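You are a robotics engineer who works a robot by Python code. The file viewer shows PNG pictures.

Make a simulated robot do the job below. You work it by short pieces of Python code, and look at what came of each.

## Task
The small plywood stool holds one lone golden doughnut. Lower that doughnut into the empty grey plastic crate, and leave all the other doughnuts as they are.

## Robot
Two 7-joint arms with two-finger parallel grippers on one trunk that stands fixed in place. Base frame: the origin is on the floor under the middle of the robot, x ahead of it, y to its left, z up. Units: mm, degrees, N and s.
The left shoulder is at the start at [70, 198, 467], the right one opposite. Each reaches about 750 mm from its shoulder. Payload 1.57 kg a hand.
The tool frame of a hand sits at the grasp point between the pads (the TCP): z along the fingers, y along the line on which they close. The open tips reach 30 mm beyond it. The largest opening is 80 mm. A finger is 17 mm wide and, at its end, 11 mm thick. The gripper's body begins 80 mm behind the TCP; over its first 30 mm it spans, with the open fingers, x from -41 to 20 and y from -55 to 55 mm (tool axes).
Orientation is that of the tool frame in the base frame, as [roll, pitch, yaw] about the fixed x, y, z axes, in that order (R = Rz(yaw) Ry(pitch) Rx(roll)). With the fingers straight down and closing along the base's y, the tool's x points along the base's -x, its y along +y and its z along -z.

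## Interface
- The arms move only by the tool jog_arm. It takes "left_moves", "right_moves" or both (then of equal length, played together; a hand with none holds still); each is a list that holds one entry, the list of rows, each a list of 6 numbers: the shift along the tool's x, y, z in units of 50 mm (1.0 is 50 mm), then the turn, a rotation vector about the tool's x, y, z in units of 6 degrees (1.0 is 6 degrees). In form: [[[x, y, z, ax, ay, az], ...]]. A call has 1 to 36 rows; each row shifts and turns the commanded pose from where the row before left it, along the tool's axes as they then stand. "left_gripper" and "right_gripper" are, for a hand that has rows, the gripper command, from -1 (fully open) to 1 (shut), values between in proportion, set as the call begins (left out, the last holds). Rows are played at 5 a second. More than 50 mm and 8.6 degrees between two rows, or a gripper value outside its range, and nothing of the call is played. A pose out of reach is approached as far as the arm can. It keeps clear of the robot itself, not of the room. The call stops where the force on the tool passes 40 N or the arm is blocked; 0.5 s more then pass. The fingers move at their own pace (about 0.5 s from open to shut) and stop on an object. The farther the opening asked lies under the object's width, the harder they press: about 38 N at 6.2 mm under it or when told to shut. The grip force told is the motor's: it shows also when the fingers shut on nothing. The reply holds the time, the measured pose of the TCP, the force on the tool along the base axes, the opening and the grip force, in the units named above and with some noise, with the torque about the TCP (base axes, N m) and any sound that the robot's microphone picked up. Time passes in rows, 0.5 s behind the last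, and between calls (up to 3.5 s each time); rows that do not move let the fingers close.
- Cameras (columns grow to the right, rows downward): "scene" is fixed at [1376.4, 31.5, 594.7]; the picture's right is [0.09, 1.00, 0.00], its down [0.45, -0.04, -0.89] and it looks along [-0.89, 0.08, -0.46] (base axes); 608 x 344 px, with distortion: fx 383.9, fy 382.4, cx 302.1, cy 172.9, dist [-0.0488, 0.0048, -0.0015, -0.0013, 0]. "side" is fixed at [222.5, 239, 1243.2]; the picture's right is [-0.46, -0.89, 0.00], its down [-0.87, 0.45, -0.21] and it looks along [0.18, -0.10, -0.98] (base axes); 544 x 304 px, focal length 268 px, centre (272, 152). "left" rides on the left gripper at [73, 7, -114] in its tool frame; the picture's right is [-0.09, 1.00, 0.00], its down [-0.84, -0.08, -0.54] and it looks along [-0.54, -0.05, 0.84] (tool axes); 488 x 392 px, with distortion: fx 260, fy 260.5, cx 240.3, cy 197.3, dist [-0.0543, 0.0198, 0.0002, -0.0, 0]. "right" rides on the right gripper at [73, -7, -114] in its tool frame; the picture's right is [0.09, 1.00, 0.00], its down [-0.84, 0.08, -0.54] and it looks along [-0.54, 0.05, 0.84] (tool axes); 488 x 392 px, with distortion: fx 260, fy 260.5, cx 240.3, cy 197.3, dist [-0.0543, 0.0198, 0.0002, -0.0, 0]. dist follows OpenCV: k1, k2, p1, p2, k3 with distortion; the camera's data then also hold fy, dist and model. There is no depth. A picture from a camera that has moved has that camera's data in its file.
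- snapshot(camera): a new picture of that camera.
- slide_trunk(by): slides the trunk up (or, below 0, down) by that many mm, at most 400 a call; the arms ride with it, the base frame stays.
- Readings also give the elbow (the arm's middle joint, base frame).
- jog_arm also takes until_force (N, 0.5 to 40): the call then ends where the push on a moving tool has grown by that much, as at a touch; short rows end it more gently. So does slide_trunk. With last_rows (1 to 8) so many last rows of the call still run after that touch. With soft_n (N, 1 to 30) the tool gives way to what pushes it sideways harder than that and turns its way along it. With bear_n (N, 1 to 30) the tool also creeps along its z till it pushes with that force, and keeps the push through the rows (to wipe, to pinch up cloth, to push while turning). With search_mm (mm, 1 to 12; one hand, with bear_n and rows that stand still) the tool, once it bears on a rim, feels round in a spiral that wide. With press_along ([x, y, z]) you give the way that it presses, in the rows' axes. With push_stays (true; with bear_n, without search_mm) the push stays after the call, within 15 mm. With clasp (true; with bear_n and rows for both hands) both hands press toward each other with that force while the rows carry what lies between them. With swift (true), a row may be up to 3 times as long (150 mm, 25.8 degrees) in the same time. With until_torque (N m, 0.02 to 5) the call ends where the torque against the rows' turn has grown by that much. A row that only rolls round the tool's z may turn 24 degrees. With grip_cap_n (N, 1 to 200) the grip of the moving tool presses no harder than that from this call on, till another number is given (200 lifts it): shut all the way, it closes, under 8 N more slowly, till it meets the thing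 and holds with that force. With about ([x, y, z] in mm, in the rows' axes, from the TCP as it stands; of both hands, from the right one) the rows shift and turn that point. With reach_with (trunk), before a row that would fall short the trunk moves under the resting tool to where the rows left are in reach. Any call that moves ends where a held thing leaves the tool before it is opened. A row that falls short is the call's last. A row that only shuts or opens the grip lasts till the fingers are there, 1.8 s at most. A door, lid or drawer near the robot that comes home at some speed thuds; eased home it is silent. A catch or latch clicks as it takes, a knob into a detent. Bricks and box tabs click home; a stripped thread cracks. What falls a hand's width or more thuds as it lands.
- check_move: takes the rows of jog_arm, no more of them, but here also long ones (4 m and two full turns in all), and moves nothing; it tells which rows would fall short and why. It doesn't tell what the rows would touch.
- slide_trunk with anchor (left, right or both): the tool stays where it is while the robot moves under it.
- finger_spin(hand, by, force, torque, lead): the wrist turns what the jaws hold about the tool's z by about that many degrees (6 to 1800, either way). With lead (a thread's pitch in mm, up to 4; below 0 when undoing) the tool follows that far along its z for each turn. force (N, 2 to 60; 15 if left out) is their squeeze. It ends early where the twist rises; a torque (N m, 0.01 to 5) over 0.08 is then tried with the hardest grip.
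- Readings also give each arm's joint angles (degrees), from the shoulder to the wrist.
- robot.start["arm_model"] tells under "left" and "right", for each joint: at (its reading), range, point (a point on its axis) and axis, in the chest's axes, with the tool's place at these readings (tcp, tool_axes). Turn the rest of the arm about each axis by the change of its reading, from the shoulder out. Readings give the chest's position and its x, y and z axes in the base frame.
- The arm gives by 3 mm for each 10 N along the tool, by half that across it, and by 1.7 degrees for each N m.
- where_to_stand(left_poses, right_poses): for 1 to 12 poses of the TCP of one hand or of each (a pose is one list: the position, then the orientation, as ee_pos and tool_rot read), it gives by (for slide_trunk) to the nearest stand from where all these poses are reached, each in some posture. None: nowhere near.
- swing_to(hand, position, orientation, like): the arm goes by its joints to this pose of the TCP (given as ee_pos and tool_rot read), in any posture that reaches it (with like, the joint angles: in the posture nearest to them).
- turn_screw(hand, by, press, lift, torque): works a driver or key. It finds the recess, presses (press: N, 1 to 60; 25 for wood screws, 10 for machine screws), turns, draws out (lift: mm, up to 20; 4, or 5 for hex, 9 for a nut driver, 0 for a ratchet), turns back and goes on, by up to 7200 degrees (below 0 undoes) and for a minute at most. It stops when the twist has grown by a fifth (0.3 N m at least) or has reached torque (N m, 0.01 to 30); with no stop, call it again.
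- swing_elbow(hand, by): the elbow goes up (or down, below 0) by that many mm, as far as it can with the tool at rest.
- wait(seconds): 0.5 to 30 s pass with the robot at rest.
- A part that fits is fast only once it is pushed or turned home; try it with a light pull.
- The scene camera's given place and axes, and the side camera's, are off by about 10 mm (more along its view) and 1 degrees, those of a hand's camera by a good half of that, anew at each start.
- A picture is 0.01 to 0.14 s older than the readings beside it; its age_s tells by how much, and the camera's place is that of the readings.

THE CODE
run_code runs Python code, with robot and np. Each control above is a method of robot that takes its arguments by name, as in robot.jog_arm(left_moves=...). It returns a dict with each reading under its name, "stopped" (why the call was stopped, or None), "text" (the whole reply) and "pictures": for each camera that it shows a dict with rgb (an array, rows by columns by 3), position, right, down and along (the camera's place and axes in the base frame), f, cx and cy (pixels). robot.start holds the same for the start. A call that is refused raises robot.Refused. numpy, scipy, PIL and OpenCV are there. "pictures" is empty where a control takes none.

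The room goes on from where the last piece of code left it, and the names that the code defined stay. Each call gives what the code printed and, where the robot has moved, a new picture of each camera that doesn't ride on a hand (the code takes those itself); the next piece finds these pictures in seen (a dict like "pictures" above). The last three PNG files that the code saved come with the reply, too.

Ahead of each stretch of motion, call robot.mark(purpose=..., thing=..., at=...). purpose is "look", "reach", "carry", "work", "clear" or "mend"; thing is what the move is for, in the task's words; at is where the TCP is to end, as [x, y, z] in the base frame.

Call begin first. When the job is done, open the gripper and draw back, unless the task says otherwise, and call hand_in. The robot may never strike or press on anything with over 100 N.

Request:
begin()

```text
The code runs in /workdir/runs/start0.
time: 0.0
left_ee_pos: [487.4, 258.3, 431.5]
left_tool_rot: [-179.9, -0.1, -179.9]
left_ft_force: [0.1, -0.1, -0.9]
left_moment: [-0.02, 0.02, -0.04]
left_finger_gap: 80.2
left_finger_force: 0.2
left_joint angles: [104.0, 50.4, -75.2, 90.6, 100.1, -115.2, 43.7]
left_elbow: [241.3, 374.4, 518.5]
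right_ee_pos: [422.7, -128.4, 463.8]
right_tool_rot: [-179.9, -0.1, 179.9]
right_ft_force: [0.2, 0.4, -0.7]
right_moment: [0.02, 0.01, 0.0]
right_finger_gap: 79.7
right_finger_force: 0.0
right_joint angles: [111.1, 38.7, -79.9, 80.3, -76.5, 115.2, -133.8]
right_elbow: [266.3, -334.0, 547.8]
trunk travel left (down, up): [-40.0, 900.0]
chest position: [1.7, -0.3, 466.2]
chest axes: [[1.0, 0.0, -0.0029], [0.0, 1.0, -0.0003], [0.0029, 0.0003, 1.0]]
at 0 s; pictures: scene, side
```

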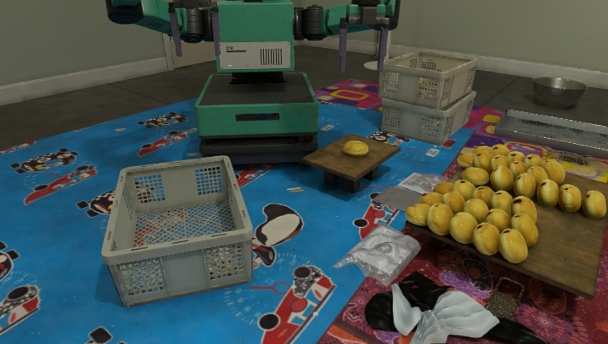

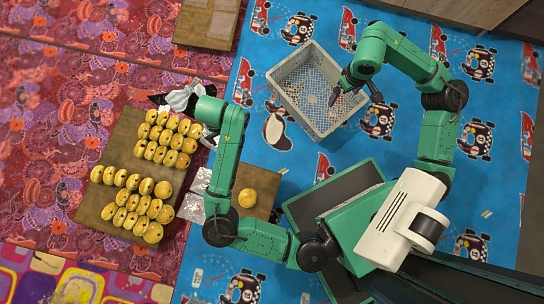

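```python
from PIL import Image
import cv2
S=robot.start
print(S.keys())
P=S['pictures']
for k,v in P.items():
    print(k,{a:b for a,b in v.items() if a!='rgb'})
def save(p,name,box=None,s=3):
    im=Image.fromarray(p['rgb'])
    if box: im=im.crop(box)
    im=im.resize((im.width*s,im.height*s),Image.LANCZOS); im.save(name)
save(P['scene'],'scene.png',s=3)
save(P['side'],'side.png',s=3)
l=robot.snapshot(camera='left')
print(l.keys(), l['pictures'].keys())
save(l['pictures']['left'],'left.png',s=2)
print({a:b for a,b in l['pictures']['left'].items() if a!='rgb'})
print(S['arm_model'])
```

```text
dict_keys(['stopped', 'text', 'time', 'left_ee_pos', 'left_tool_rot', 'left_ft_force', 'left_moment', 'left_finger_gap', 'left_finger_force', 'left_joint angles', 'left_elbow', 'right_ee_pos', 'right_tool_rot', 'right_ft_force', 'right_moment', 'right_finger_gap', 'right_finger_force', 'right_joint angles', 'right_elbow', 'trunk travel left (down, up)', 'chest position', 'chest axes', 'pictures', 'arm_model'])
scene {'position': array([1376.4,   31.5,  594.7]), 'right': array([0.0862, 0.9963, 0.    ]), 'down': array([ 0.4544, -0.0393, -0.89  ]), 'along': array([-0.8866,  0.0767, -0.4561]), 'f': 383.9, 'cx': 302.1, 'cy': 172.9, 'fy': 382.4, 'dist': array([-0.0488,  0.0048, -0.0015, -0.0013,  0.    ]), 'model': 'radial', 'age_s': 0.084}
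right {'position': array([ 350.4, -135.7,  577.9]), 'right': array([-9.080e-02,  9.959e-01,  3.000e-04]), 'down': array([0.8363, 0.0761, 0.543 ]), 'along': array([ 0.5407,  0.0496, -0.8397]), 'f': 260.0, 'cx': 240.3, 'cy': 197.3, 'fy': 260.5, 'dist': array([-0.0543,  0.0198,  0.0002, -0.    ,  0.    ]), 'model': 'radial', 'age_s': 0.052}
left {'position': array([416.2, 265.5, 545.7]), 'right': array([ 0.0923,  0.9957, -0.0016]), 'down': array([ 0.8374, -0.0767,  0.5412]), 'along': array([ 0.5388, -0.0512, -0.8409]), 'f': 260.0, 'cx': 240.3, 'cy': 197.3, 'fy': 260.5, 'dist': array([-0.0543,  0.0198,  0.0002, -0.    ,  0.    ]), 'model': 'radial', 'age_s': 0.034}
side {'position': array([ 222.5,  239. , 1243.2]), 'right': array([-0.4631, -0.8863,  0.    ]), 'down': array([-0.867 ,  0.453 , -0.2078]), 'along': array([ 0.1842, -0.0962, -0.9782]), 'f': 267.9, 'cx': 272.0, 'cy': 152.0, 'age_s': 0.125}
dict_keys(['stopped', 'text', 'taken', 'pictures']) dict_keys(['left'])
{'position': array([416.2, 265.5, 545.7]), 'right': array([ 0.0923,  0.9957, -0.0016]), 'down': array([ 0.8374, -0.0767,  0.5412]), 'along': array([ 0.5388, -0.0512, -0.8409]), 'f': 260.0, 'cx': 240.3, 'cy': 197.3, 'fy': 260.5, 'dist': array([-0.0543,  0.0198,  0.0002, -0.    ,  0.    ]), 'model': 'radial', 'age_s': 0.034}
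{'left': {'at': [104.04, 50.44, -75.18, 90.6, 100.11, -115.22, 43.71], 'range': [[-66.0, 170.0], [-23.0, 147.0], [-147.0, 147.0], [2.0, 144.0], [-164.0, 164.0], [-115.0, 115.0], [-172.0, 172.0]], 'point': [[68.7, 133.4, 0.5], [68.7, 198.2, 0.6], [114.9, 256.0, 12.3], [241.2, 373.7, 51.6], [318.2, 338.0, 95.3], [484.5, 258.6, 178.6], [484.7, 258.6, 123.6]], 'axis': [[0.0, -1.0, -0.0003], [-0.2454, -0.0003, 0.9694], [-0.6174, -0.7709, -0.1565], [0.4284, -0.1626, -0.8888], [-0.6533, 0.6238, -0.429], [-0.6897, -0.7241, -0.0025], [-0.004, 0.0004, 1.0]], 'slides': [False, False, False, False, False, False, False], 'tcp': [485.3, 258.6, -31.4], 'tool_axes': [[-1.0, -0.0017, -0.004], [-0.0017, 1.0, -0.0004], [0.004, -0.0004, -1.0]]}, 'right': {'at': [111.06, 38.7, -79.85, 80.35, -76.53, 115.21, -133.83], 'range': [[-66.0, 170.0], [-23.0, 147.0], [-147.0, 147.0], [2.0, 144.0], [-164.0, 164.0], [-115.0, 115.0], [-172.0, 172.0]], 'point': [[68.7, -133.7, 0.5], [68.7, -198.5, 0.4], [123.2, -245.4, 21.6], [264.6, -333.4, 81.7], [339.1, -294.6, 126.8], [418.9, -128.3, 209.9], [419.1, -128.3, 154.9]], 'axis': [[0.0, -1.0, -0.0003], [0.3621, 0.0003, -0.9322], [0.7275, -0.6254, 0.2824], [-0.4591, -0.1378, 0.8776], [0.6247, 0.6524, 0.4292], [-0.7213, 0.6927, -0.0031], [0.0048, 0.0005, -1.0]], 'slides': [False, False, False, False, False, False, False], 'tcp': [419.9, -128.2, -0.1], 'tool_axes': [[-1.0, 0.0001, -0.0048], [0.0001, 1.0, 0.0005], [0.0048, 0.0005, -1.0]]}}
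at 0 s; pictures: scene.png, side.png, left.png
```

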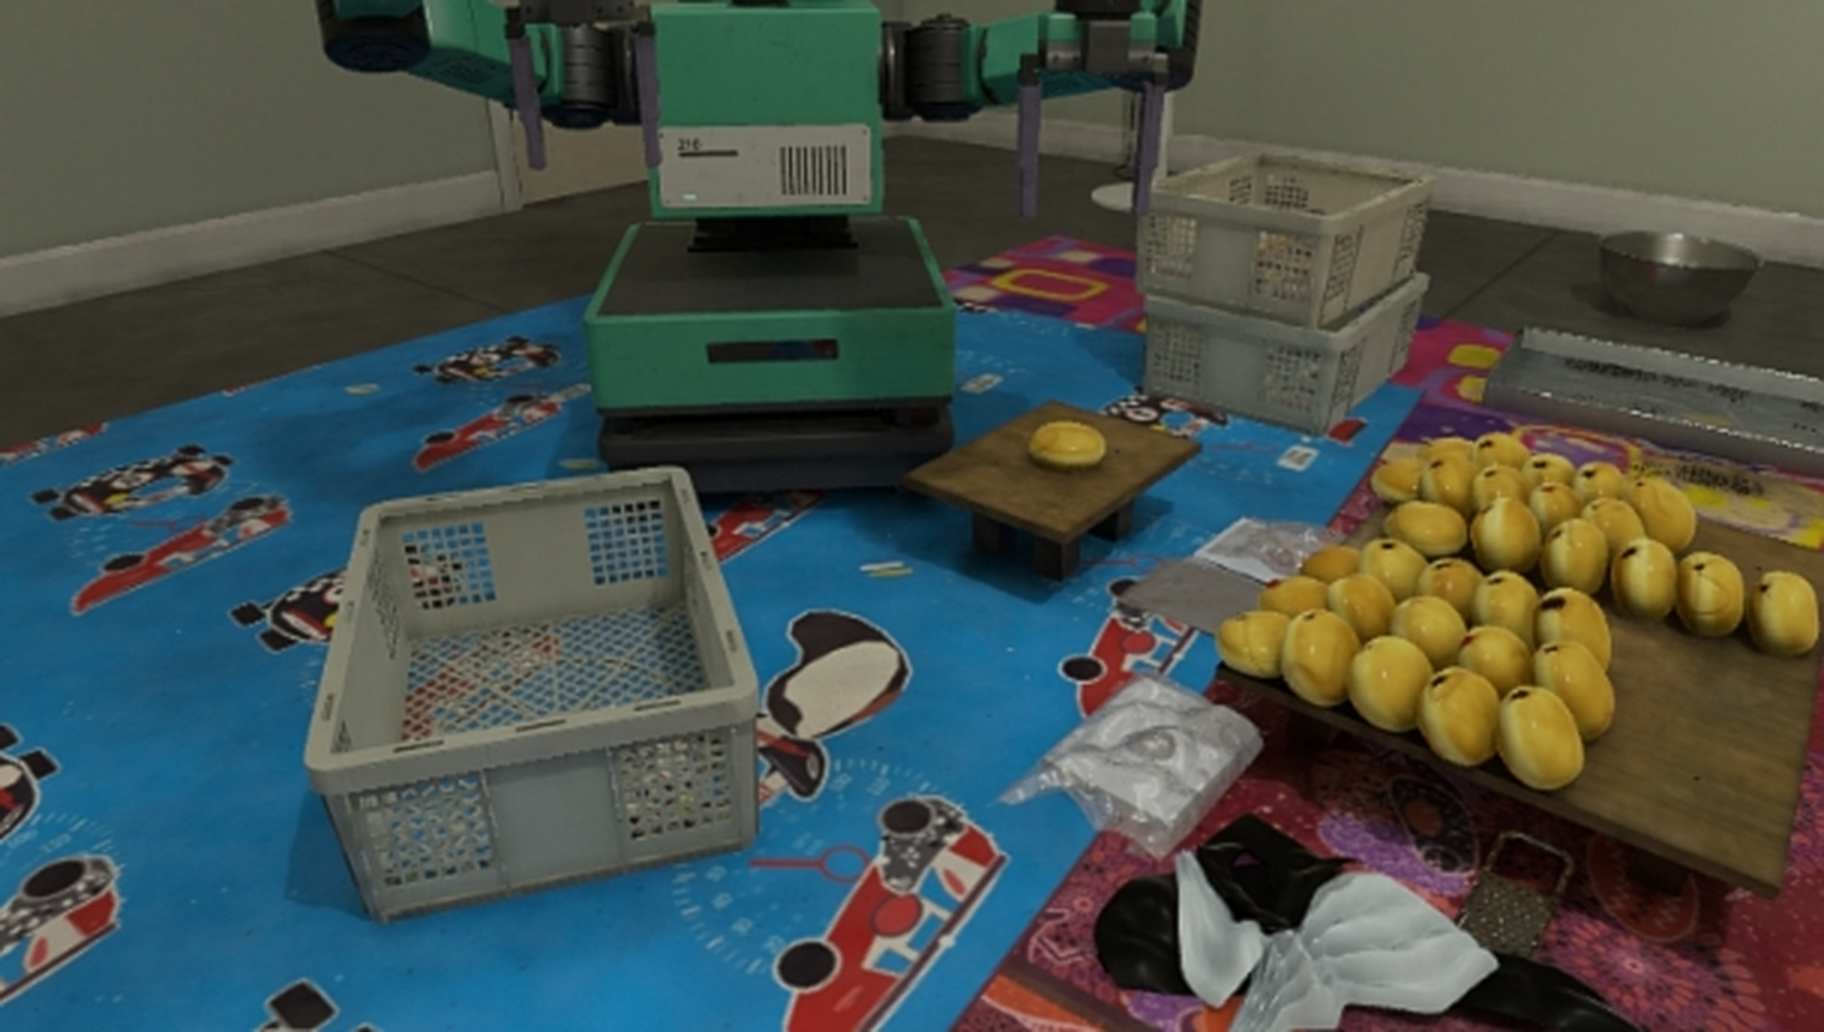

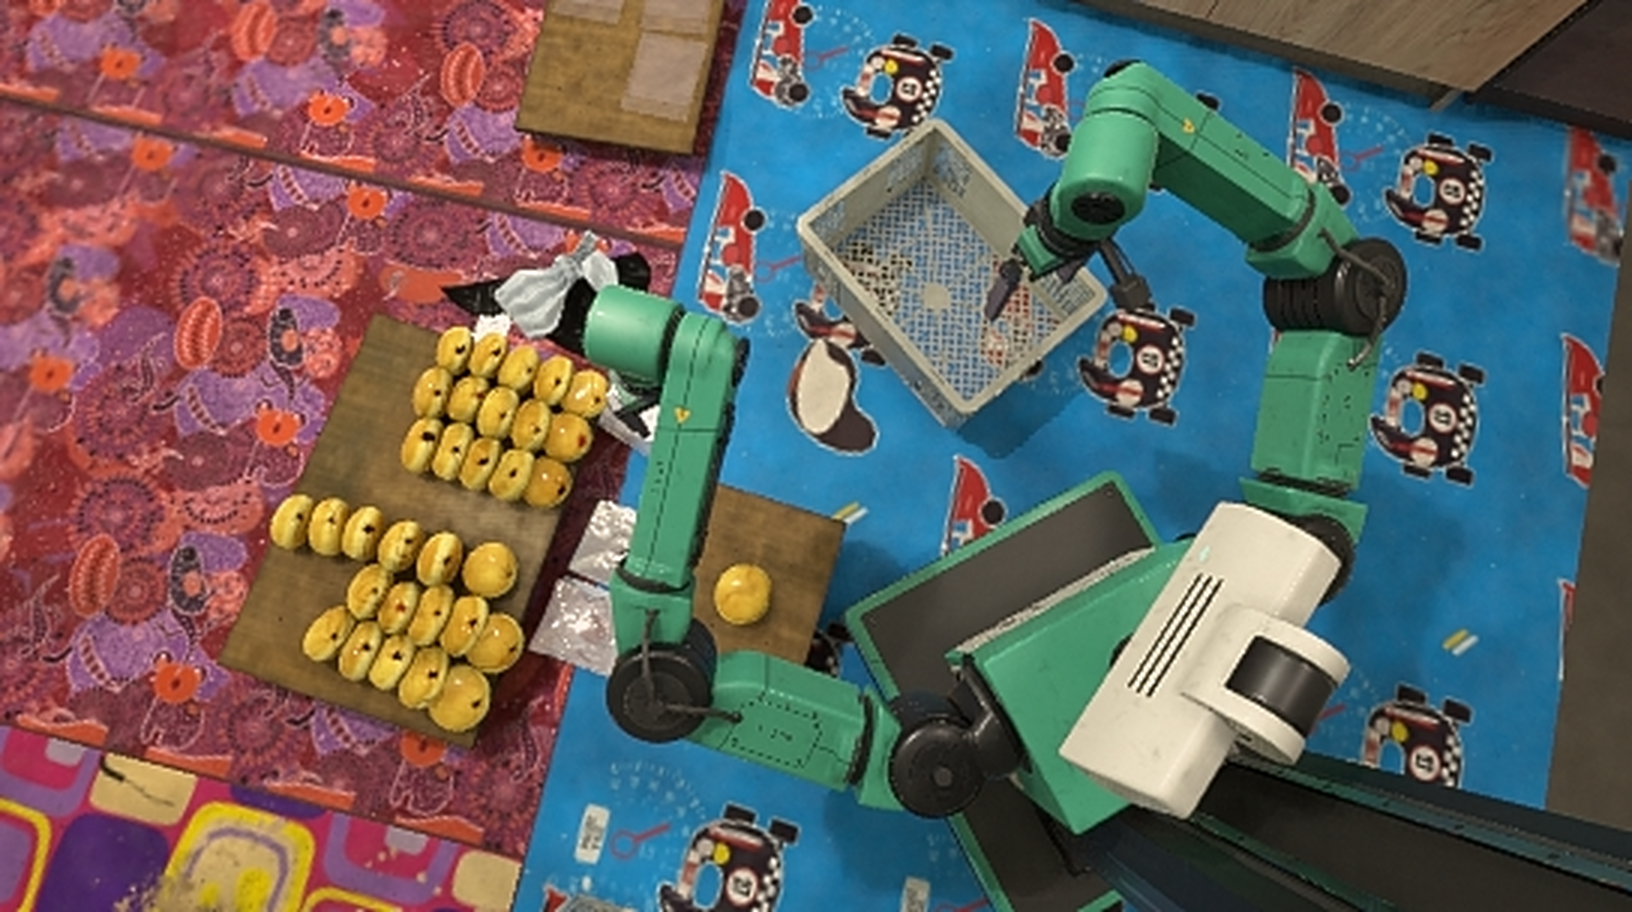

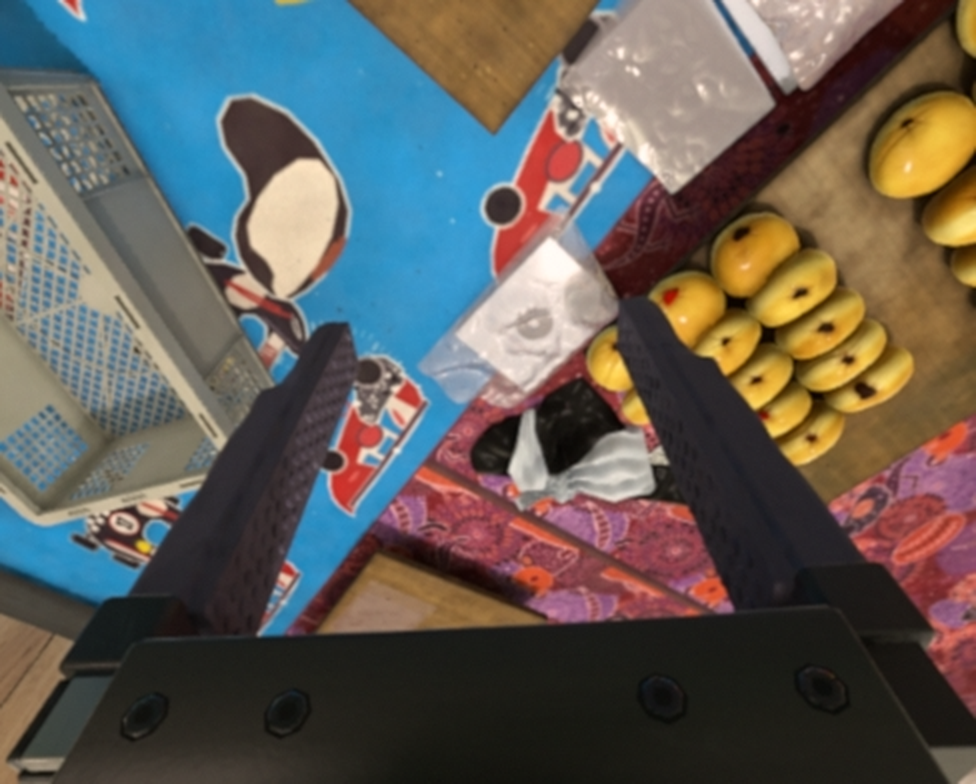

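```python
def ray(p,u,v):
    K=np.array([[p['f'],0,p['cx']],[0,p.get('fy',p['f']),p['cy']],[0,0,1.]])
    d=np.array(p.get('dist',np.zeros(5)),float)
    x,y=cv2.undistortPoints(np.array([[[u,v]]],float),K,d)[0,0]
    r=x*np.array(p['right'])+y*np.array(p['down'])+np.array(p['along'])
    return np.array(p['position'],float),r/np.linalg.norm(r)
def atz(p,u,v,z):
    o,r=ray(p,u,v); return o+r*(z-o[2])/r[2]
def tri(*rs):
    A=np.zeros((3,3));b=np.zeros(3)
    for o,r in rs:
        M=np.eye(3)-np.outer(r,r);A+=M;b+=M@o
    X=np.linalg.solve(A,b)
    return X.round(1),[round(float(np.linalg.norm(np.cross(X-o,r))),1) for o,r in rs]
def proj(p,X):
    X=np.atleast_2d(np.array(X,float))-p['position']
    C=np.stack([X@p['right'],X@p['down'],X@p['along']],1)
    K=np.array([[p['f'],0,p['cx']],[0,p.get('fy',p['f']),p['cy']],[0,0,1.]])
    d=np.array(p.get('dist',np.zeros(5)),float)
    return cv2.projectPoints(C,np.zeros(3),np.zeros(3),K,d)[0][:,0]
sc,sd,lf=P['scene'],P['side'],l['pictures']['left']
def q(u,v,s=3): return ((u+.5)/s-.5,(v+.5)/s-.5)
print('donut',tri(ray(sc,*q(1067,444)),ray(sd,*q(742,594))))
print('stool corner a',tri(ray(sc,*q(905,477)),ray(sd,*q(845,521))))
print('stool corner front',tri(ray(sc,*q(1065,533)),ray(lf,*q(494,133,2))))
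for n,a,b in [('c1',(308,765),(933,118)),('c2',(755,690),(798,222)),('c3',(680,466),(962,417)),('c4',(365,507),(1108,292))]:
    print(n,tri(ray(sc,*q(*a)),ray(sd,*q(*b))))
save(sc,'a.png',(290,120,420,200),s=10)
save(sd,'b.png',(215,155,295,235),s=10)
save(P['right'],'c.png',s=2)
```

```text
donut (array([308.2, 299.1, 125.4]), [10.3, 10.3])
stool corner a (array([334.8, 127.1, 106.1]), [7.9, 7.9])
stool corner front (array([459.9, 263.5, 102.4]), [7.4, 7.4])
c1 (array([ 814.4, -273.1,  154.9]), [4.3, 4.3])
c2 (array([755.4, -11. , 153.8]), [3.3, 3.3])
c3 (array([385.6, -86.1, 148.1]), [9.5, 9.5])
c4 (array([ 450.3, -359.7,  150.2]), [2.5, 2.5])
at 0 s; pictures: a.png, b.png, c.png
```

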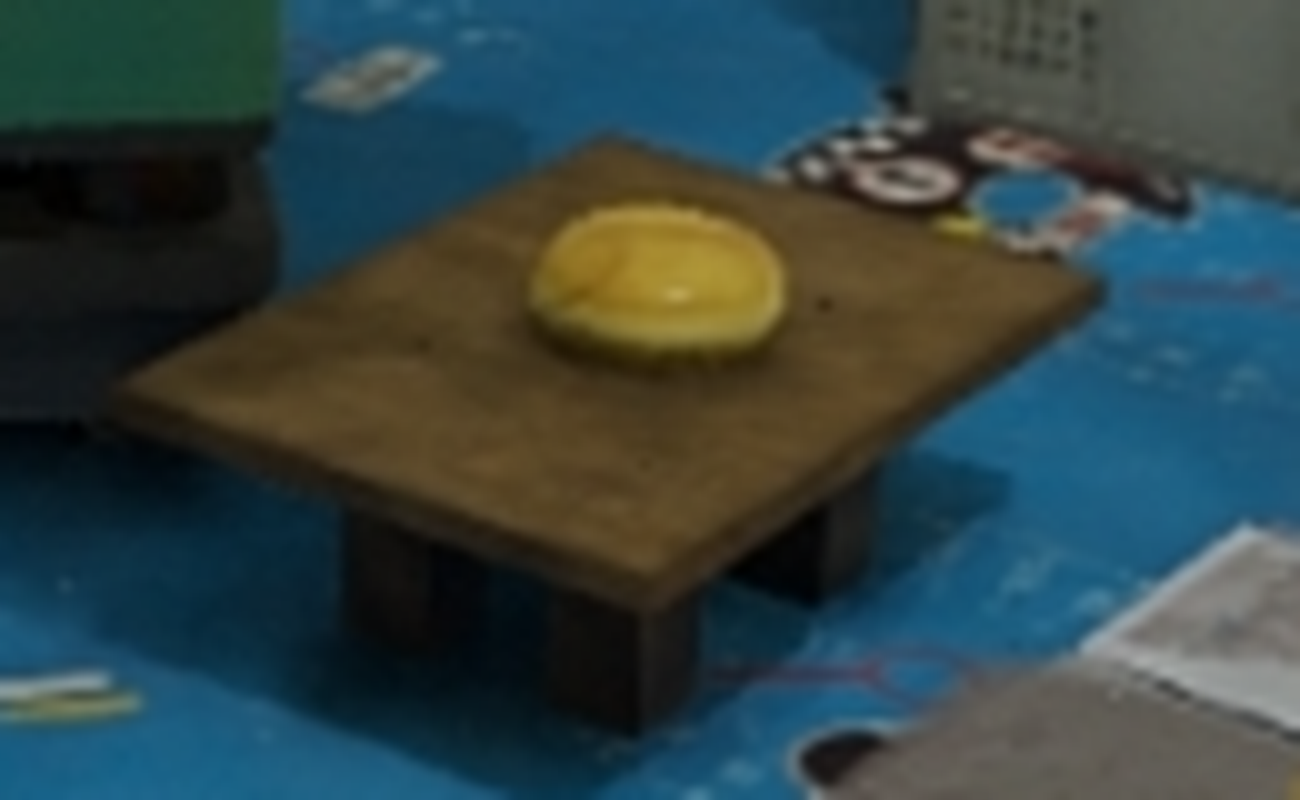

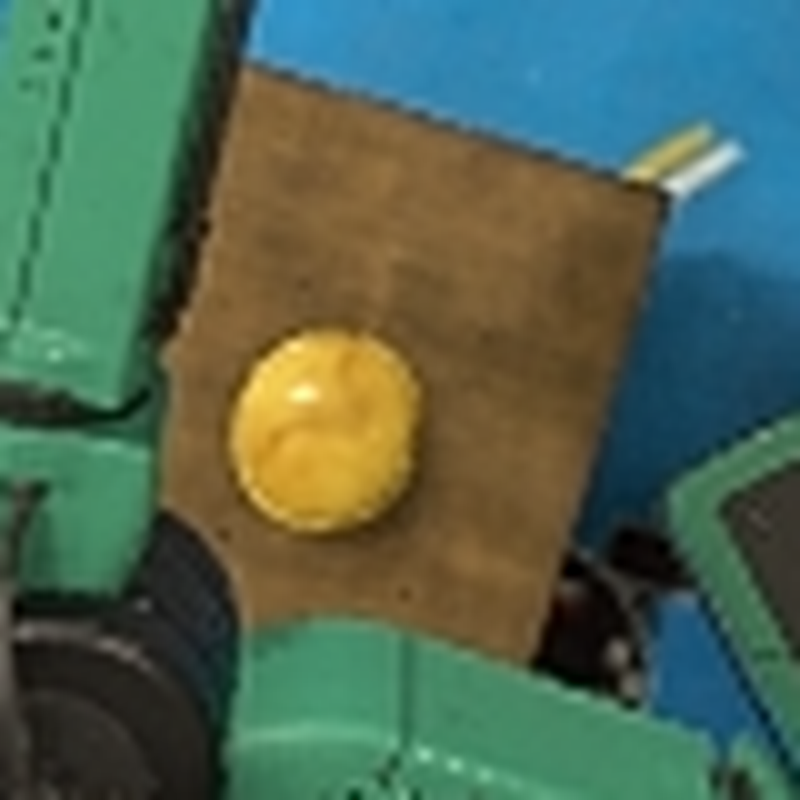

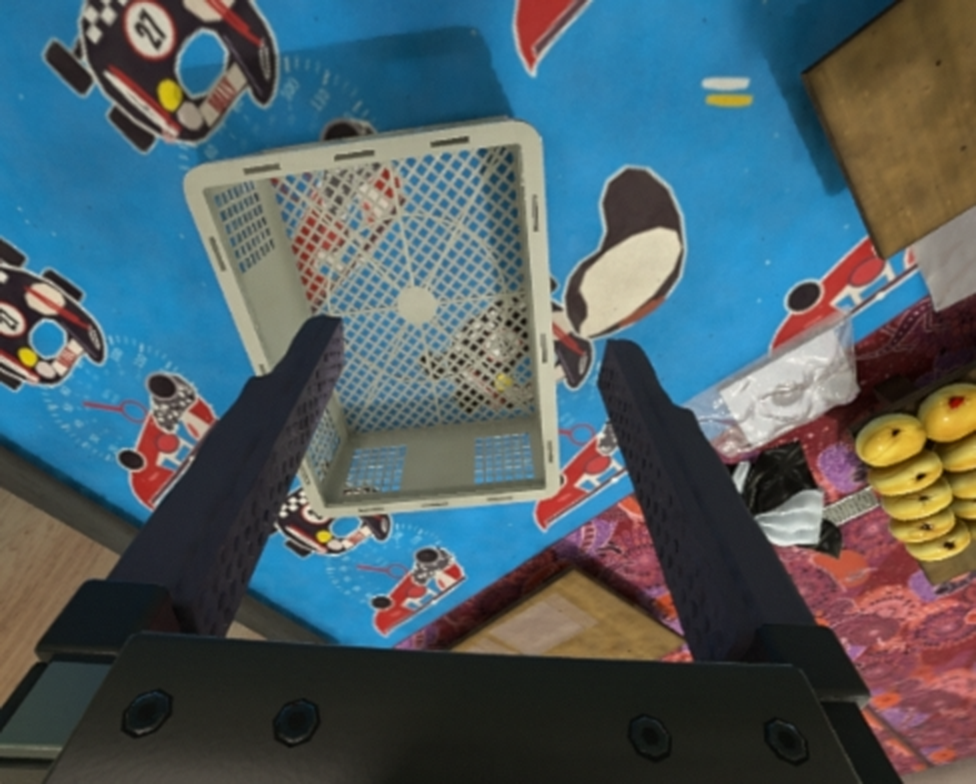

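```python
def avg(cam,n=6):
    ps=[robot.snapshot(camera=cam)['pictures'][cam] for _ in range(n)]
    p=dict(ps[-1]); p['rgb']=np.mean([a['rgb'].astype(float) for a in ps],0).round().astype(np.uint8); return p
sd=avg('side'); sc=avg('scene'); lf=avg('left'); rt=avg('right')
def outline(p,box,thr,s=10,ch=lambda a:a[...,0]):
    im=np.array(Image.fromarray(p['rgb']).crop(box).resize(((box[2]-box[0])*s,(box[3]-box[1])*s),Image.BICUBIC)).astype(float)
    m=(ch(im)>thr).astype(np.uint8)
    cs,_=cv2.findContours(m,cv2.RETR_EXTERNAL,cv2.CHAIN_APPROX_NONE)
    c=max(cs,key=cv2.contourArea)[:,0]
    return (c+.5)/s-.5+np.array(box[:2])
np.set_printoptions(linewidth=200,suppress=True)
print(sd['rgb'][184:212,235:261,0])
for thr in (140,160,180):
    c=outline(sd,(234,183,262,213),thr)
    W=np.array([atz(sd,u,v,125) for u,v in c])[:,:2]
    print(thr,cv2.fitEllipse(W.astype(np.float32)))
    print([(a,round(np.ptp(W@[np.cos(np.radians(a)),np.sin(np.radians(a))]),1)) for a in range(0,180,15)])
```

```text
[[131 127 127 132 129 126 118 114 116 112 116 110 113 118 116 114 120 137 133 117 110 110 110 110 110 115]
 [126 125 117 130 131 130 124 120 116 112 112 110 110 114 112 110 113 121 122 113 109 108 109 110 114 119]
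 [129 128 131 132 134 132 124 124 121 117 112 111 111 111 105 110 120 121 113 105 100 102 107 109 112 117]
 [131 131 131 134 135 131 122 122 119 114 107 105 116 115 109 107 117 127 109 113 110  99 101 106 109 111]
 [129 131 133 133 129 123 121 117 110 110 170 168 172 170 158 130 152 120 104 108 109 101  99 102 105 106]
 [126 125 128 131 131 120 108 105 191 252 232 220 212 210 201 189 191 188 141 108 107 108 108 101  99 102]
 [126 124 124 120 114 110 113 214 230 233 236 236 231 226 197 194 205 195 202 161 109 113 114 110 107 105]
 [120 121 122 124 112 154 232 234 239 241 235 226 231 219 193 206 207 207 193 175 148 109 112 115 115 108]
 [114 118 122 118 107 200 240 240 241 237 224 223 226 214 198 210 215 210 204 184 175 106 106 115 115 108]
 [110 112 112 104 132 244 242 244 237 236 252 236 224 218 203 206 210 205 207 193 170 145 100 103 106 108]
 [117 115 110 102 209 246 242 240 241 255 255 255 224 221 207 199 197 200 201 194 171 154  98 100 103 109]
 [120 118 112 134 224 236 237 235 232 230 224 215 214 214 204 191 189 196 202 195 175 137 101 102 106 113]
 [122 119 111 161 219 228 229 234 235 226 213 204 207 205 202 193 187 201 201 197 178 136  97 101 108 112]
 [119 115 108 183 224 226 227 224 214 208 202 197 202 202 200 195 197 208 202 199 175 118  89 100 114 118]
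 [124 118 108 189 218 220 217 193 204 222 224 214 211 213 208 200 206 218 203 195 170  98  86  99 110 118]
 [128 121 118 194 215 211 209 195 225 231 224 221 222 224 224 215 211 203 199 187 152 101  82  94 102 111]
 [121 119 114 168 206 200 200 210 223 223 217 219 219 217 218 217 208 203 196 174 156  85  82  94 105 110]
 [119 118 113 147 208 194 206 214 218 213 210 214 217 212 211 207 205 202 188 171 158  94  81  93 104 112]
 [118 120 113 109 217 198 212 212 214 209 208 215 218 216 214 205 195 188 180 146 124  70  80  92 104 110]
 [116 118 114 107 178 187 199 207 206 212 210 210 213 215 211 204 190 176 157 139 105  69  80  88  98 105]
 [115 115 111 104 102 219 188 195 202 205 205 203 206 206 204 194 176 162 120 114  67  73  85  92 100 110]
 [112 108 107 104  94 136 213 189 192 197 198 195 198 196 189 176 150 137 111  71  70  78  90  96 101 110]
 [112 109 112 119 113 102 130 191 200 175 168 166 171 172 154 148 156 109  70  62  77  80  97  98 104 109]
 [115 113 115 119 116 115 112 113 131 173 169 183 180 143 119 100  73  67  70  68  76  89 103 103 109 114]
 [111 109  84 117 115 118 118 126 120 110 102  97  87  79  75  72  78  72  78  86  86 104 109 115 111 114]
 [ 64 120 115 118 116 116 116 122 118 110 106  98  92  91  91  82  81  85  96  98  97 102 112 116 115 123]
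 [ 38  83 118 122 114 112 113 114 114 109 104 107 103 102 102 100  99  97  95  94  99 106 112 112 119 129]
 [ 39  44 103 132 125 117 111 112 113 106 104 109 109 112 110 105 101 101 101 104 108 110 109 105 112 126]]
140 ((312.3175964355469, 309.3668212890625), (73.9333724975586, 83.6961898803711), 33.6605224609375)
[(0, np.float64(80.1)), (15, np.float64(78.1)), (30, np.float64(76.8)), (45, np.float64(75.7)), (60, np.float64(76.6)), (75, np.float64(80.6)), (90, np.float64(82.6)), (105, np.float64(83.9)), (120, np.float64(84.5)), (135, np.float64(85.0)), (150, np.float64(81.5)), (165, np.float64(80.7))]
160 ((312.7793884277344, 309.7706298828125), (70.90099334716797, 81.48834991455078), 33.19273376464844)
[(0, np.float64(77.7)), (15, np.float64(75.5)), (30, np.float64(74.0)), (45, np.float64(73.4)), (60, np.float64(73.6)), (75, np.float64(77.5)), (90, np.float64(80.5)), (105, np.float64(82.2)), (120, np.float64(82.6)), (135, np.float64(81.8)), (150, np.float64(79.4)), (165, np.float64(79.1))]
180 ((314.2638244628906, 310.21917724609375), (66.60559844970703, 77.41526794433594), 27.969345092773438)
[(0, np.float64(71.8)), (15, np.float64(68.8)), (30, np.float64(68.6)), (45, np.float64(68.1)), (60, np.float64(69.7)), (75, np.float64(73.8)), (90, np.float64(77.4)), (105, np.float64(80.4)), (120, np.float64(80.8)), (135, np.float64(79.0)), (150, np.float64(74.1)), (165, np.float64(72.5))]
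at 0 s; pictures: none, as the robot has not moved
```

```python
from scipy.spatial.transform import Rotation as Ro
def Rm(rpy): return Ro.from_euler('xyz',rpy,degrees=True).as_matrix()
def rpy(R): return Ro.from_matrix(R).as_euler('xyz',degrees=True)
def ori(ydeg,tilt):
    # tool y horizontal at ydeg; fingers lean toward ydeg-90 by tilt
    y=np.array([np.cos(np.radians(ydeg)),np.sin(np.radians(ydeg)),0]); f=np.array([y[1],-y[0],0])
    z=f*np.sin(np.radians(tilt))+np.array([0,0,-1])*np.cos(np.radians(tilt))
    return np.stack([np.cross(y,z),y,z],1)
def pose(p,R): return [float(a) for a in list(p)+list(rpy(R))]
print('floor centre',tri(ray(rt,*q(417,305,2)),ray(sd,*q(934,297))), atz(rt,*q(417,305,2),6),atz(sd,*q(934,297),6))
for n,uv in dict(c3=(520,145),c4=(201,188),c2=(546,487),c1=(328,506)).items(): print(n,atz(rt,*q(*uv,2),150).round())
for hand in ('left','right'):
    for yd in (33,213):
        for t in (-40,-30,-20,0,20,30,40):
            try:
                r=robot.where_to_stand(**{hand+'_poses':[pose([310,305,130],ori(yd,t))]})
                print(hand,yd,t,r['text'][:100].replace('\n',' '))
            except Exception as e: print(e)
for pos in ([500,-170,35],[520,-180,35],[550,-180,35],[600,-180,35]):
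    for yd,sg in ((50,1),(230,-1)):
        for t in (20,30,40):
            r=robot.where_to_stand(left_poses=[pose(pos,ori(yd,sg*t))])
            print(pos,yd,t,r['text'][:100].replace('\n',' '))
```

```text
floor centre (array([ 618.8, -192.8,  -38.8]), [0.3, 0.3]) [ 599.59719259 -188.7724141     6.        ] [ 604.66836724 -177.53411464    6.        ]
c3 [ 400. -102.  150.]
c4 [ 452. -349.  150.]
c2 [740. -28. 150.]
c1 [ 792. -271.  150.]
left 33 -40 by: 0.0
left 33 -30 by: 0.0
left 33 -20 by: 0.0
left 33 0 by: 0.0
left 33 20 by: 0.0
left 33 30 by: 0.0
left 33 40 by: 0.0
left 213 -40 by: 0.0
left 213 -30 by: 0.0
left 213 -20 by: 0.0
left 213 0 by: 0.0
left 213 20 by: 0.0
left 213 30 by: 0.0
left 213 40 by: 0.0
right 33 -40 by: None
right 33 -30 by: None
right 33 -20 by: None
right 33 0 by: None
right 33 20 by: None
right 33 30 by: None
right 33 40 by: None
right 213 -40 by: None
right 213 -30 by: None
right 213 -20 by: None
right 213 0 by: None
right 213 20 by: None
right 213 30 by: None
right 213 40 by: None
[500, -170, 35] 50 20 by: None
[500, -170, 35] 50 30 by: None
[500, -170, 35] 50 40 by: 0.0
[500, -170, 35] 230 20 by: None
[500, -170, 35] 230 30 by: None
[500, -170, 35] 230 40 by: 0.0
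[520, -180, 35] 50 20 by: None
[520, -180, 35] 50 30 by: None
[520, -180, 35] 50 40 by: None
[520, -180, 35] 230 20 by: None
[520, -180, 35] 230 30 by: None
[520, -180, 35] 230 40 by: None
[550, -180, 35] 50 20 by: None
[550, -180, 35] 50 30 by: None
[550, -180, 35] 50 40 by: None
[550, -180, 35] 230 20 by: None
[550, -180, 35] 230 30 by: None
[550, -180, 35] 230 40 by: None
[600, -180, 35] 50 20 by: None
[600, -180, 35] 50 30 by: None
[600, -180, 35] 50 40 by: None
[600, -180, 35] 230 20 by: None
[600, -180, 35] 230 30 by: None
[600, -180, 35] 230 40 by: None
at 0 s; pictures: scene, side
```

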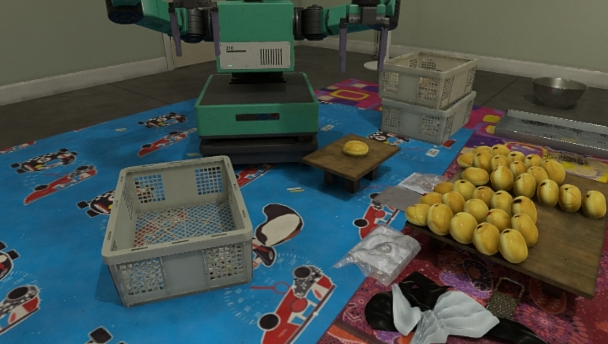

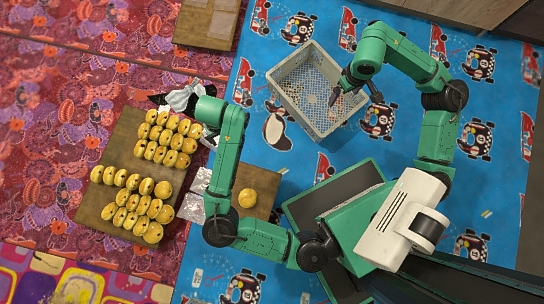

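```python
from scipy.optimize import least_squares
AM=S['arm_model']
CH=np.array(S['chest position']);CA=np.array(S['chest axes']).T
def fk(hand,qd,dz=0):
    m=AM[hand];R=np.eye(3);t=np.zeros(3);pts=[]
    for i in range(7):
        p=np.array(m['point'][i]);a=np.array(m['axis'][i]);a=a/np.linalg.norm(a)
        pts.append(R@p+t)
        Ri=Ro.from_rotvec(a*np.radians(qd[i]-m['at'][i])).as_matrix()
        t=t+R@(p-Ri@p);R=R@Ri
    T=R@np.array(m['tcp'])+t;RT=R@np.array(m['tool_axes']).T
    w=lambda x:CA@x+CH+[0,0,dz]
    return w(T),CA@RT,np.array([w(p) for p in pts])
for e in (2,10,20,30,40):
    for j5 in (-90,0,90):
        qq=list(AM['left']['at']);qq[3]=e;qq[4]=j5
        _,_,pts=fk('left',qq);print(e,j5,np.linalg.norm(pts[5]-pts[1]).round(1),end=' | ')
    print()
def ik(hand,p,R,q0=None,dz=0):
    m=AM[hand];rg=np.array(m['range']);q0=np.clip(np.array(m['at'] if q0 is None else q0,float),rg[:,0]+.6,rg[:,1]-.6)
    def f(x):
        T,RT,_=fk(hand,x,dz);return np.r_[T-p,200*Ro.from_matrix(RT@R.T).as_rotvec(),0.01*(x-q0)]
    r=least_squares(f,q0,bounds=(rg[:,0]+.5,rg[:,1]-.5),max_nfev=60)
    return r.x,np.linalg.norm(r.fun[:6])
for pos in ([470,-160,35],[500,-170,35],[520,-180,35]):
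    for t in (15,20,25,30,40):
        x,e=ik('left',np.array(pos),ori(50,t),dz=-40);print(pos,t,x.round(),round(e,1))
for yd in (123,140,155,180,213):
    for t in (20,30,40,50):
        x,e=ik('right',np.array([310,305,130]),ori(yd,t),dz=-0);print('R',yd,t,x.round(),round(e,1),robot.where_to_stand(right_poses=[pose([310,305,130],ori(yd,t))])['text'][:30])
```

```text
2 -90 538.0 | 2 0 539.0 | 2 90 539.9 | 
10 -90 536.2 | 10 0 540.9 | 10 90 545.5 | 
20 -90 530.3 | 20 0 539.6 | 20 90 548.8 | 
30 -90 520.3 | 30 0 534.3 | 30 90 548.0 | 
40 -90 506.4 | 40 0 525.0 | 40 90 543.0 | 
[470, -160, 35] 15 [  67.  -12. -105.   60.   64.  -59.   42.] 0.0
[470, -160, 35] 20 [  66.   -7. -105.   67.   56.  -57.   48.] 0.0
[470, -160, 35] 25 [  63.   -3. -104.   72.   46.  -54.   53.] 0.0
[470, -160, 35] 30 [  60.    0. -104.   76.   37.  -51.   57.] 0.0
[470, -160, 35] 40 [  53.    5. -102.   79.   17.  -46.   65.] 0.0
[500, -170, 35] 15 [  66.  -22. -103.   38.   70.  -57.   29.] 1.5
[500, -170, 35] 20 [  67.  -15. -106.   51.   64.  -53.   38.] 0.0
[500, -170, 35] 25 [  65.  -10. -105.   59.   55.  -50.   45.] 0.0
[500, -170, 35] 30 [  62.   -6. -105.   64.   44.  -47.   51.] 0.0
[500, -170, 35] 40 [  55.   -0. -102.   69.   23.  -42.   60.] 0.0
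[520, -180, 35] 15 [  66.  -22. -103.   37.   71.  -54.   28.] 16.5
[520, -180, 35] 20 [  65.  -22. -105.   37.   69.  -50.   30.] 5.6
[520, -180, 35] 25 [  66.  -18. -108.   44.   64.  -46.   37.] 0.0
[520, -180, 35] 30 [  64.  -12. -106.   53.   52.  -43.   45.] 0.0
[520, -180, 35] 40 [  57.   -5. -102.   60.   28.  -38.   57.] 0.0
R 123 20 [  49.  -22.  -79.   65. -150.   75. -132.] 38.4 by: None
R 123 30 [  43.  -22.  -79.   69. -163.   74. -129.] 24.9 by: None
R 123 40 [  51.  -22.  -89.   71. -163.   70. -117.] 17.1 by: None
R 123 50 [  60.  -22. -100.   74. -163.   66. -102.] 21.5 by: None
R 140 20 [  51.  -22.  -79.   62. -143.   71. -150.] 28.2 by: None
R 140 30 [  46.  -22.  -78.   65. -155.   68. -147.] 9.4 by: None
R 140 40 [  61.  -22.  -96.   68. -148.   58. -127.] 0.0 by: None
R 140 50 [  68.  -22. -106.   74. -157.   53. -107.] 0.0 by: None
R 155 20 [  54.  -22.  -80.   58. -135.   67. -167.] 22.4 by: None
R 155 30 [  51.  -22.  -81.   60. -141.   62. -165.] 0.3 by: None
R 155 40 [  71.  -20. -104.   67. -128.   42. -141.] 0.0 by: 0.0
R 155 50 [  66.  -15. -103.   75. -148.   39. -130.] 0.0 by: None
R 180 20 [  77.  -22. -106.   63. -105.   49. -171.] 46.3 by: None
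R 180 30 [  82.  -22. -114.   63.  -98.   35. -171.] 32.9 by: 0.0
R 180 40 [  86.  -22. -123.   66.  -90.   18. -171.] 24.2 by: 0.0
R 180 50 [  86.  -20. -128.   67.  -90.    4. -171.] 18.1 by: 0.0
R 213 20 [  94.  -22. -122.   78. -107.   27. -171.] 110.6 by: None
R 213 30 [  96.  -22. -127.   77. -105.   14. -171.] 103.3 by: None
R 213 40 [  97.  -22. -131.   69. -163.  -24. -108.] 69.0 by: None
R 213 50 [  91.  -22. -130.   62. -163.  -30. -110.] 50.0 by: None
at 0 s; pictures: scene, side
```

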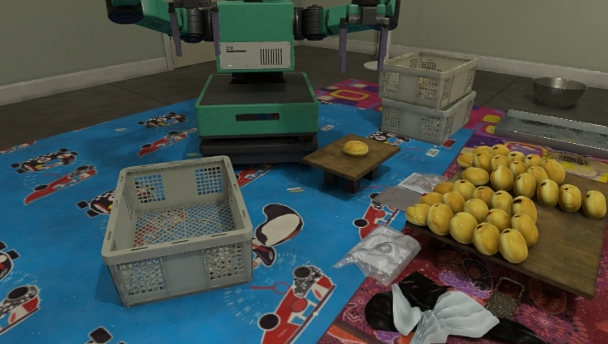

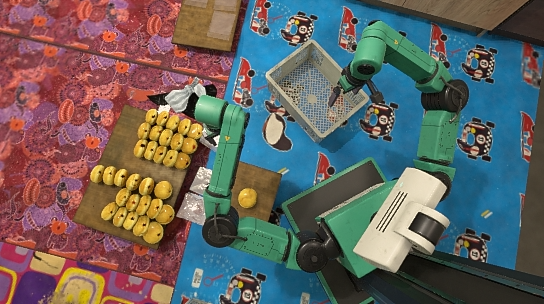

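```python
def rows_of(poses):
    out=[]
    for (p0,R0),(p1,R1) in zip(poses[:-1],poses[1:]):
        d=R0.T@(np.array(p1,float)-p0)/50; a=np.degrees(Ro.from_matrix(R0.T@R1).as_rotvec())/6
        out.append([float(v) for v in np.r_[d,a]])
    return out
def seg(p0,R0,p1,R1,n):
    rv=Ro.from_matrix(R0.T@R1).as_rotvec();p0=np.array(p0,float);p1=np.array(p1,float)
    return [(p0+(p1-p0)*s,R0@Ro.from_rotvec(rv*s).as_matrix()) for s in np.linspace(0,1,n+1)[1:]]
L0=(np.array(S['left_ee_pos']),Rm(S['left_tool_rot']))
for pos,yd,t in (([470,-160,35],50,15),([470,-160,35],50,25),([500,-170,35],50,25),([520,-180,35],50,30)):
    R=ori(yd,t)
    ps=[L0]+seg(*L0,[420,150,220],R,3)+seg([420,150,220],R,[pos[0],pos[1],200],R,4)+seg([pos[0],pos[1],200],R,pos,R,3)
    r=robot.check_move(left_moves=[rows_of(ps)])
    print(pos,yd,t,r['text'],'\n')
print(r.keys())
```

```text
[470, -160, 35] 50 15 left hand would fall short: row 7, 8 (row 7: the arm would meet the other arm; short by 78.0 mm and 0.0 degrees; another posture of the arm reaches the last pose; with reach_with the robot looks for a place from which the rows are in reach) 

[470, -160, 35] 50 25 left hand would fall short: row 7 (row 7: the arm would meet the other arm; short by 39.0 mm and 0.0 degrees; another posture of the arm reaches the last pose; with reach_with the robot looks for a place from which the rows are in reach) 

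[500, -170, 35] 50 25 left hand would fall short: row 7, 10 (row 7: the arm would meet the other arm; short by 53.0 mm and 0.0 degrees; another posture of the arm reaches the last pose; with reach_with the robot looks for a place from which the rows are in reach) 

[520, -180, 35] 50 30 left hand would fall short: row 10 (row 10: the arm would meet the robot's body; short by 4.0 mm and 0.0 degrees; no clear posture reaches the last pose from here; with reach_with the robot looks for a place from which the rows are in reach) 

dict_keys(['stopped', 'text', 'left hand would fall short', 'pictures'])
at 0 s; pictures: scene, side
```

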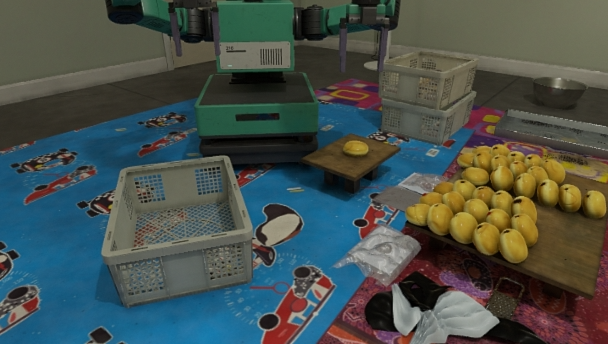

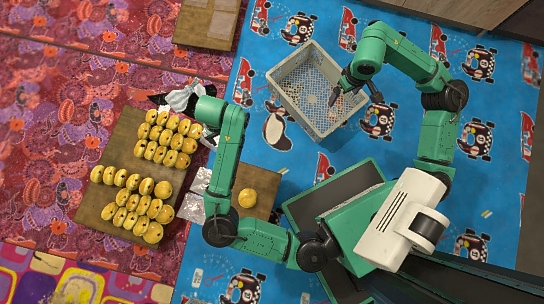

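```python
def ortho(p,z=0,x0=100,x1=1000,y0=-650,y1=550,res=1.5):
    xs=np.arange(x0,x1,res);ys=np.arange(y0,y1,res)
    X,Y=np.meshgrid(xs,ys,indexing='ij')
    W=np.stack([X.ravel(),Y.ravel(),np.full(X.size,z)],1)
    D=W-p['position'];C=np.stack([D@p['right'],D@p['down'],D@p['along']],1)
    x=C[:,0]/C[:,2];y=C[:,1]/C[:,2];k=p.get('dist',np.zeros(5));r2=x*x+y*y
    g=1+k[0]*r2+k[1]*r2*r2
    u=p['f']*(x*g+2*k[2]*x*y+k[3]*(r2+2*x*x))+p['cx'];v=p.get('fy',p['f'])*(y*g+k[2]*(r2+2*y*y)+2*k[3]*x*y)+p['cy']
    u[C[:,2]<1]=-9
    return cv2.remap(p['rgb'],u.reshape(X.shape).astype(np.float32),v.reshape(X.shape).astype(np.float32),cv2.INTER_CUBIC)
O={k:ortho(p) for k,p in dict(sc=sc,sd=sd,lf=lf,rt=rt).items()}
Image.fromarray(np.vstack([np.hstack([O['sc'],O['sd']]),np.hstack([O['lf'],O['rt']])])).save('a.png')
save(sc,'b.png',(150,0,420,90),s=6)
save(sd,'c.png',(255,10,415,150),s=8)
```

```text
at 0 s; pictures: a.png, b.png, c.png
```

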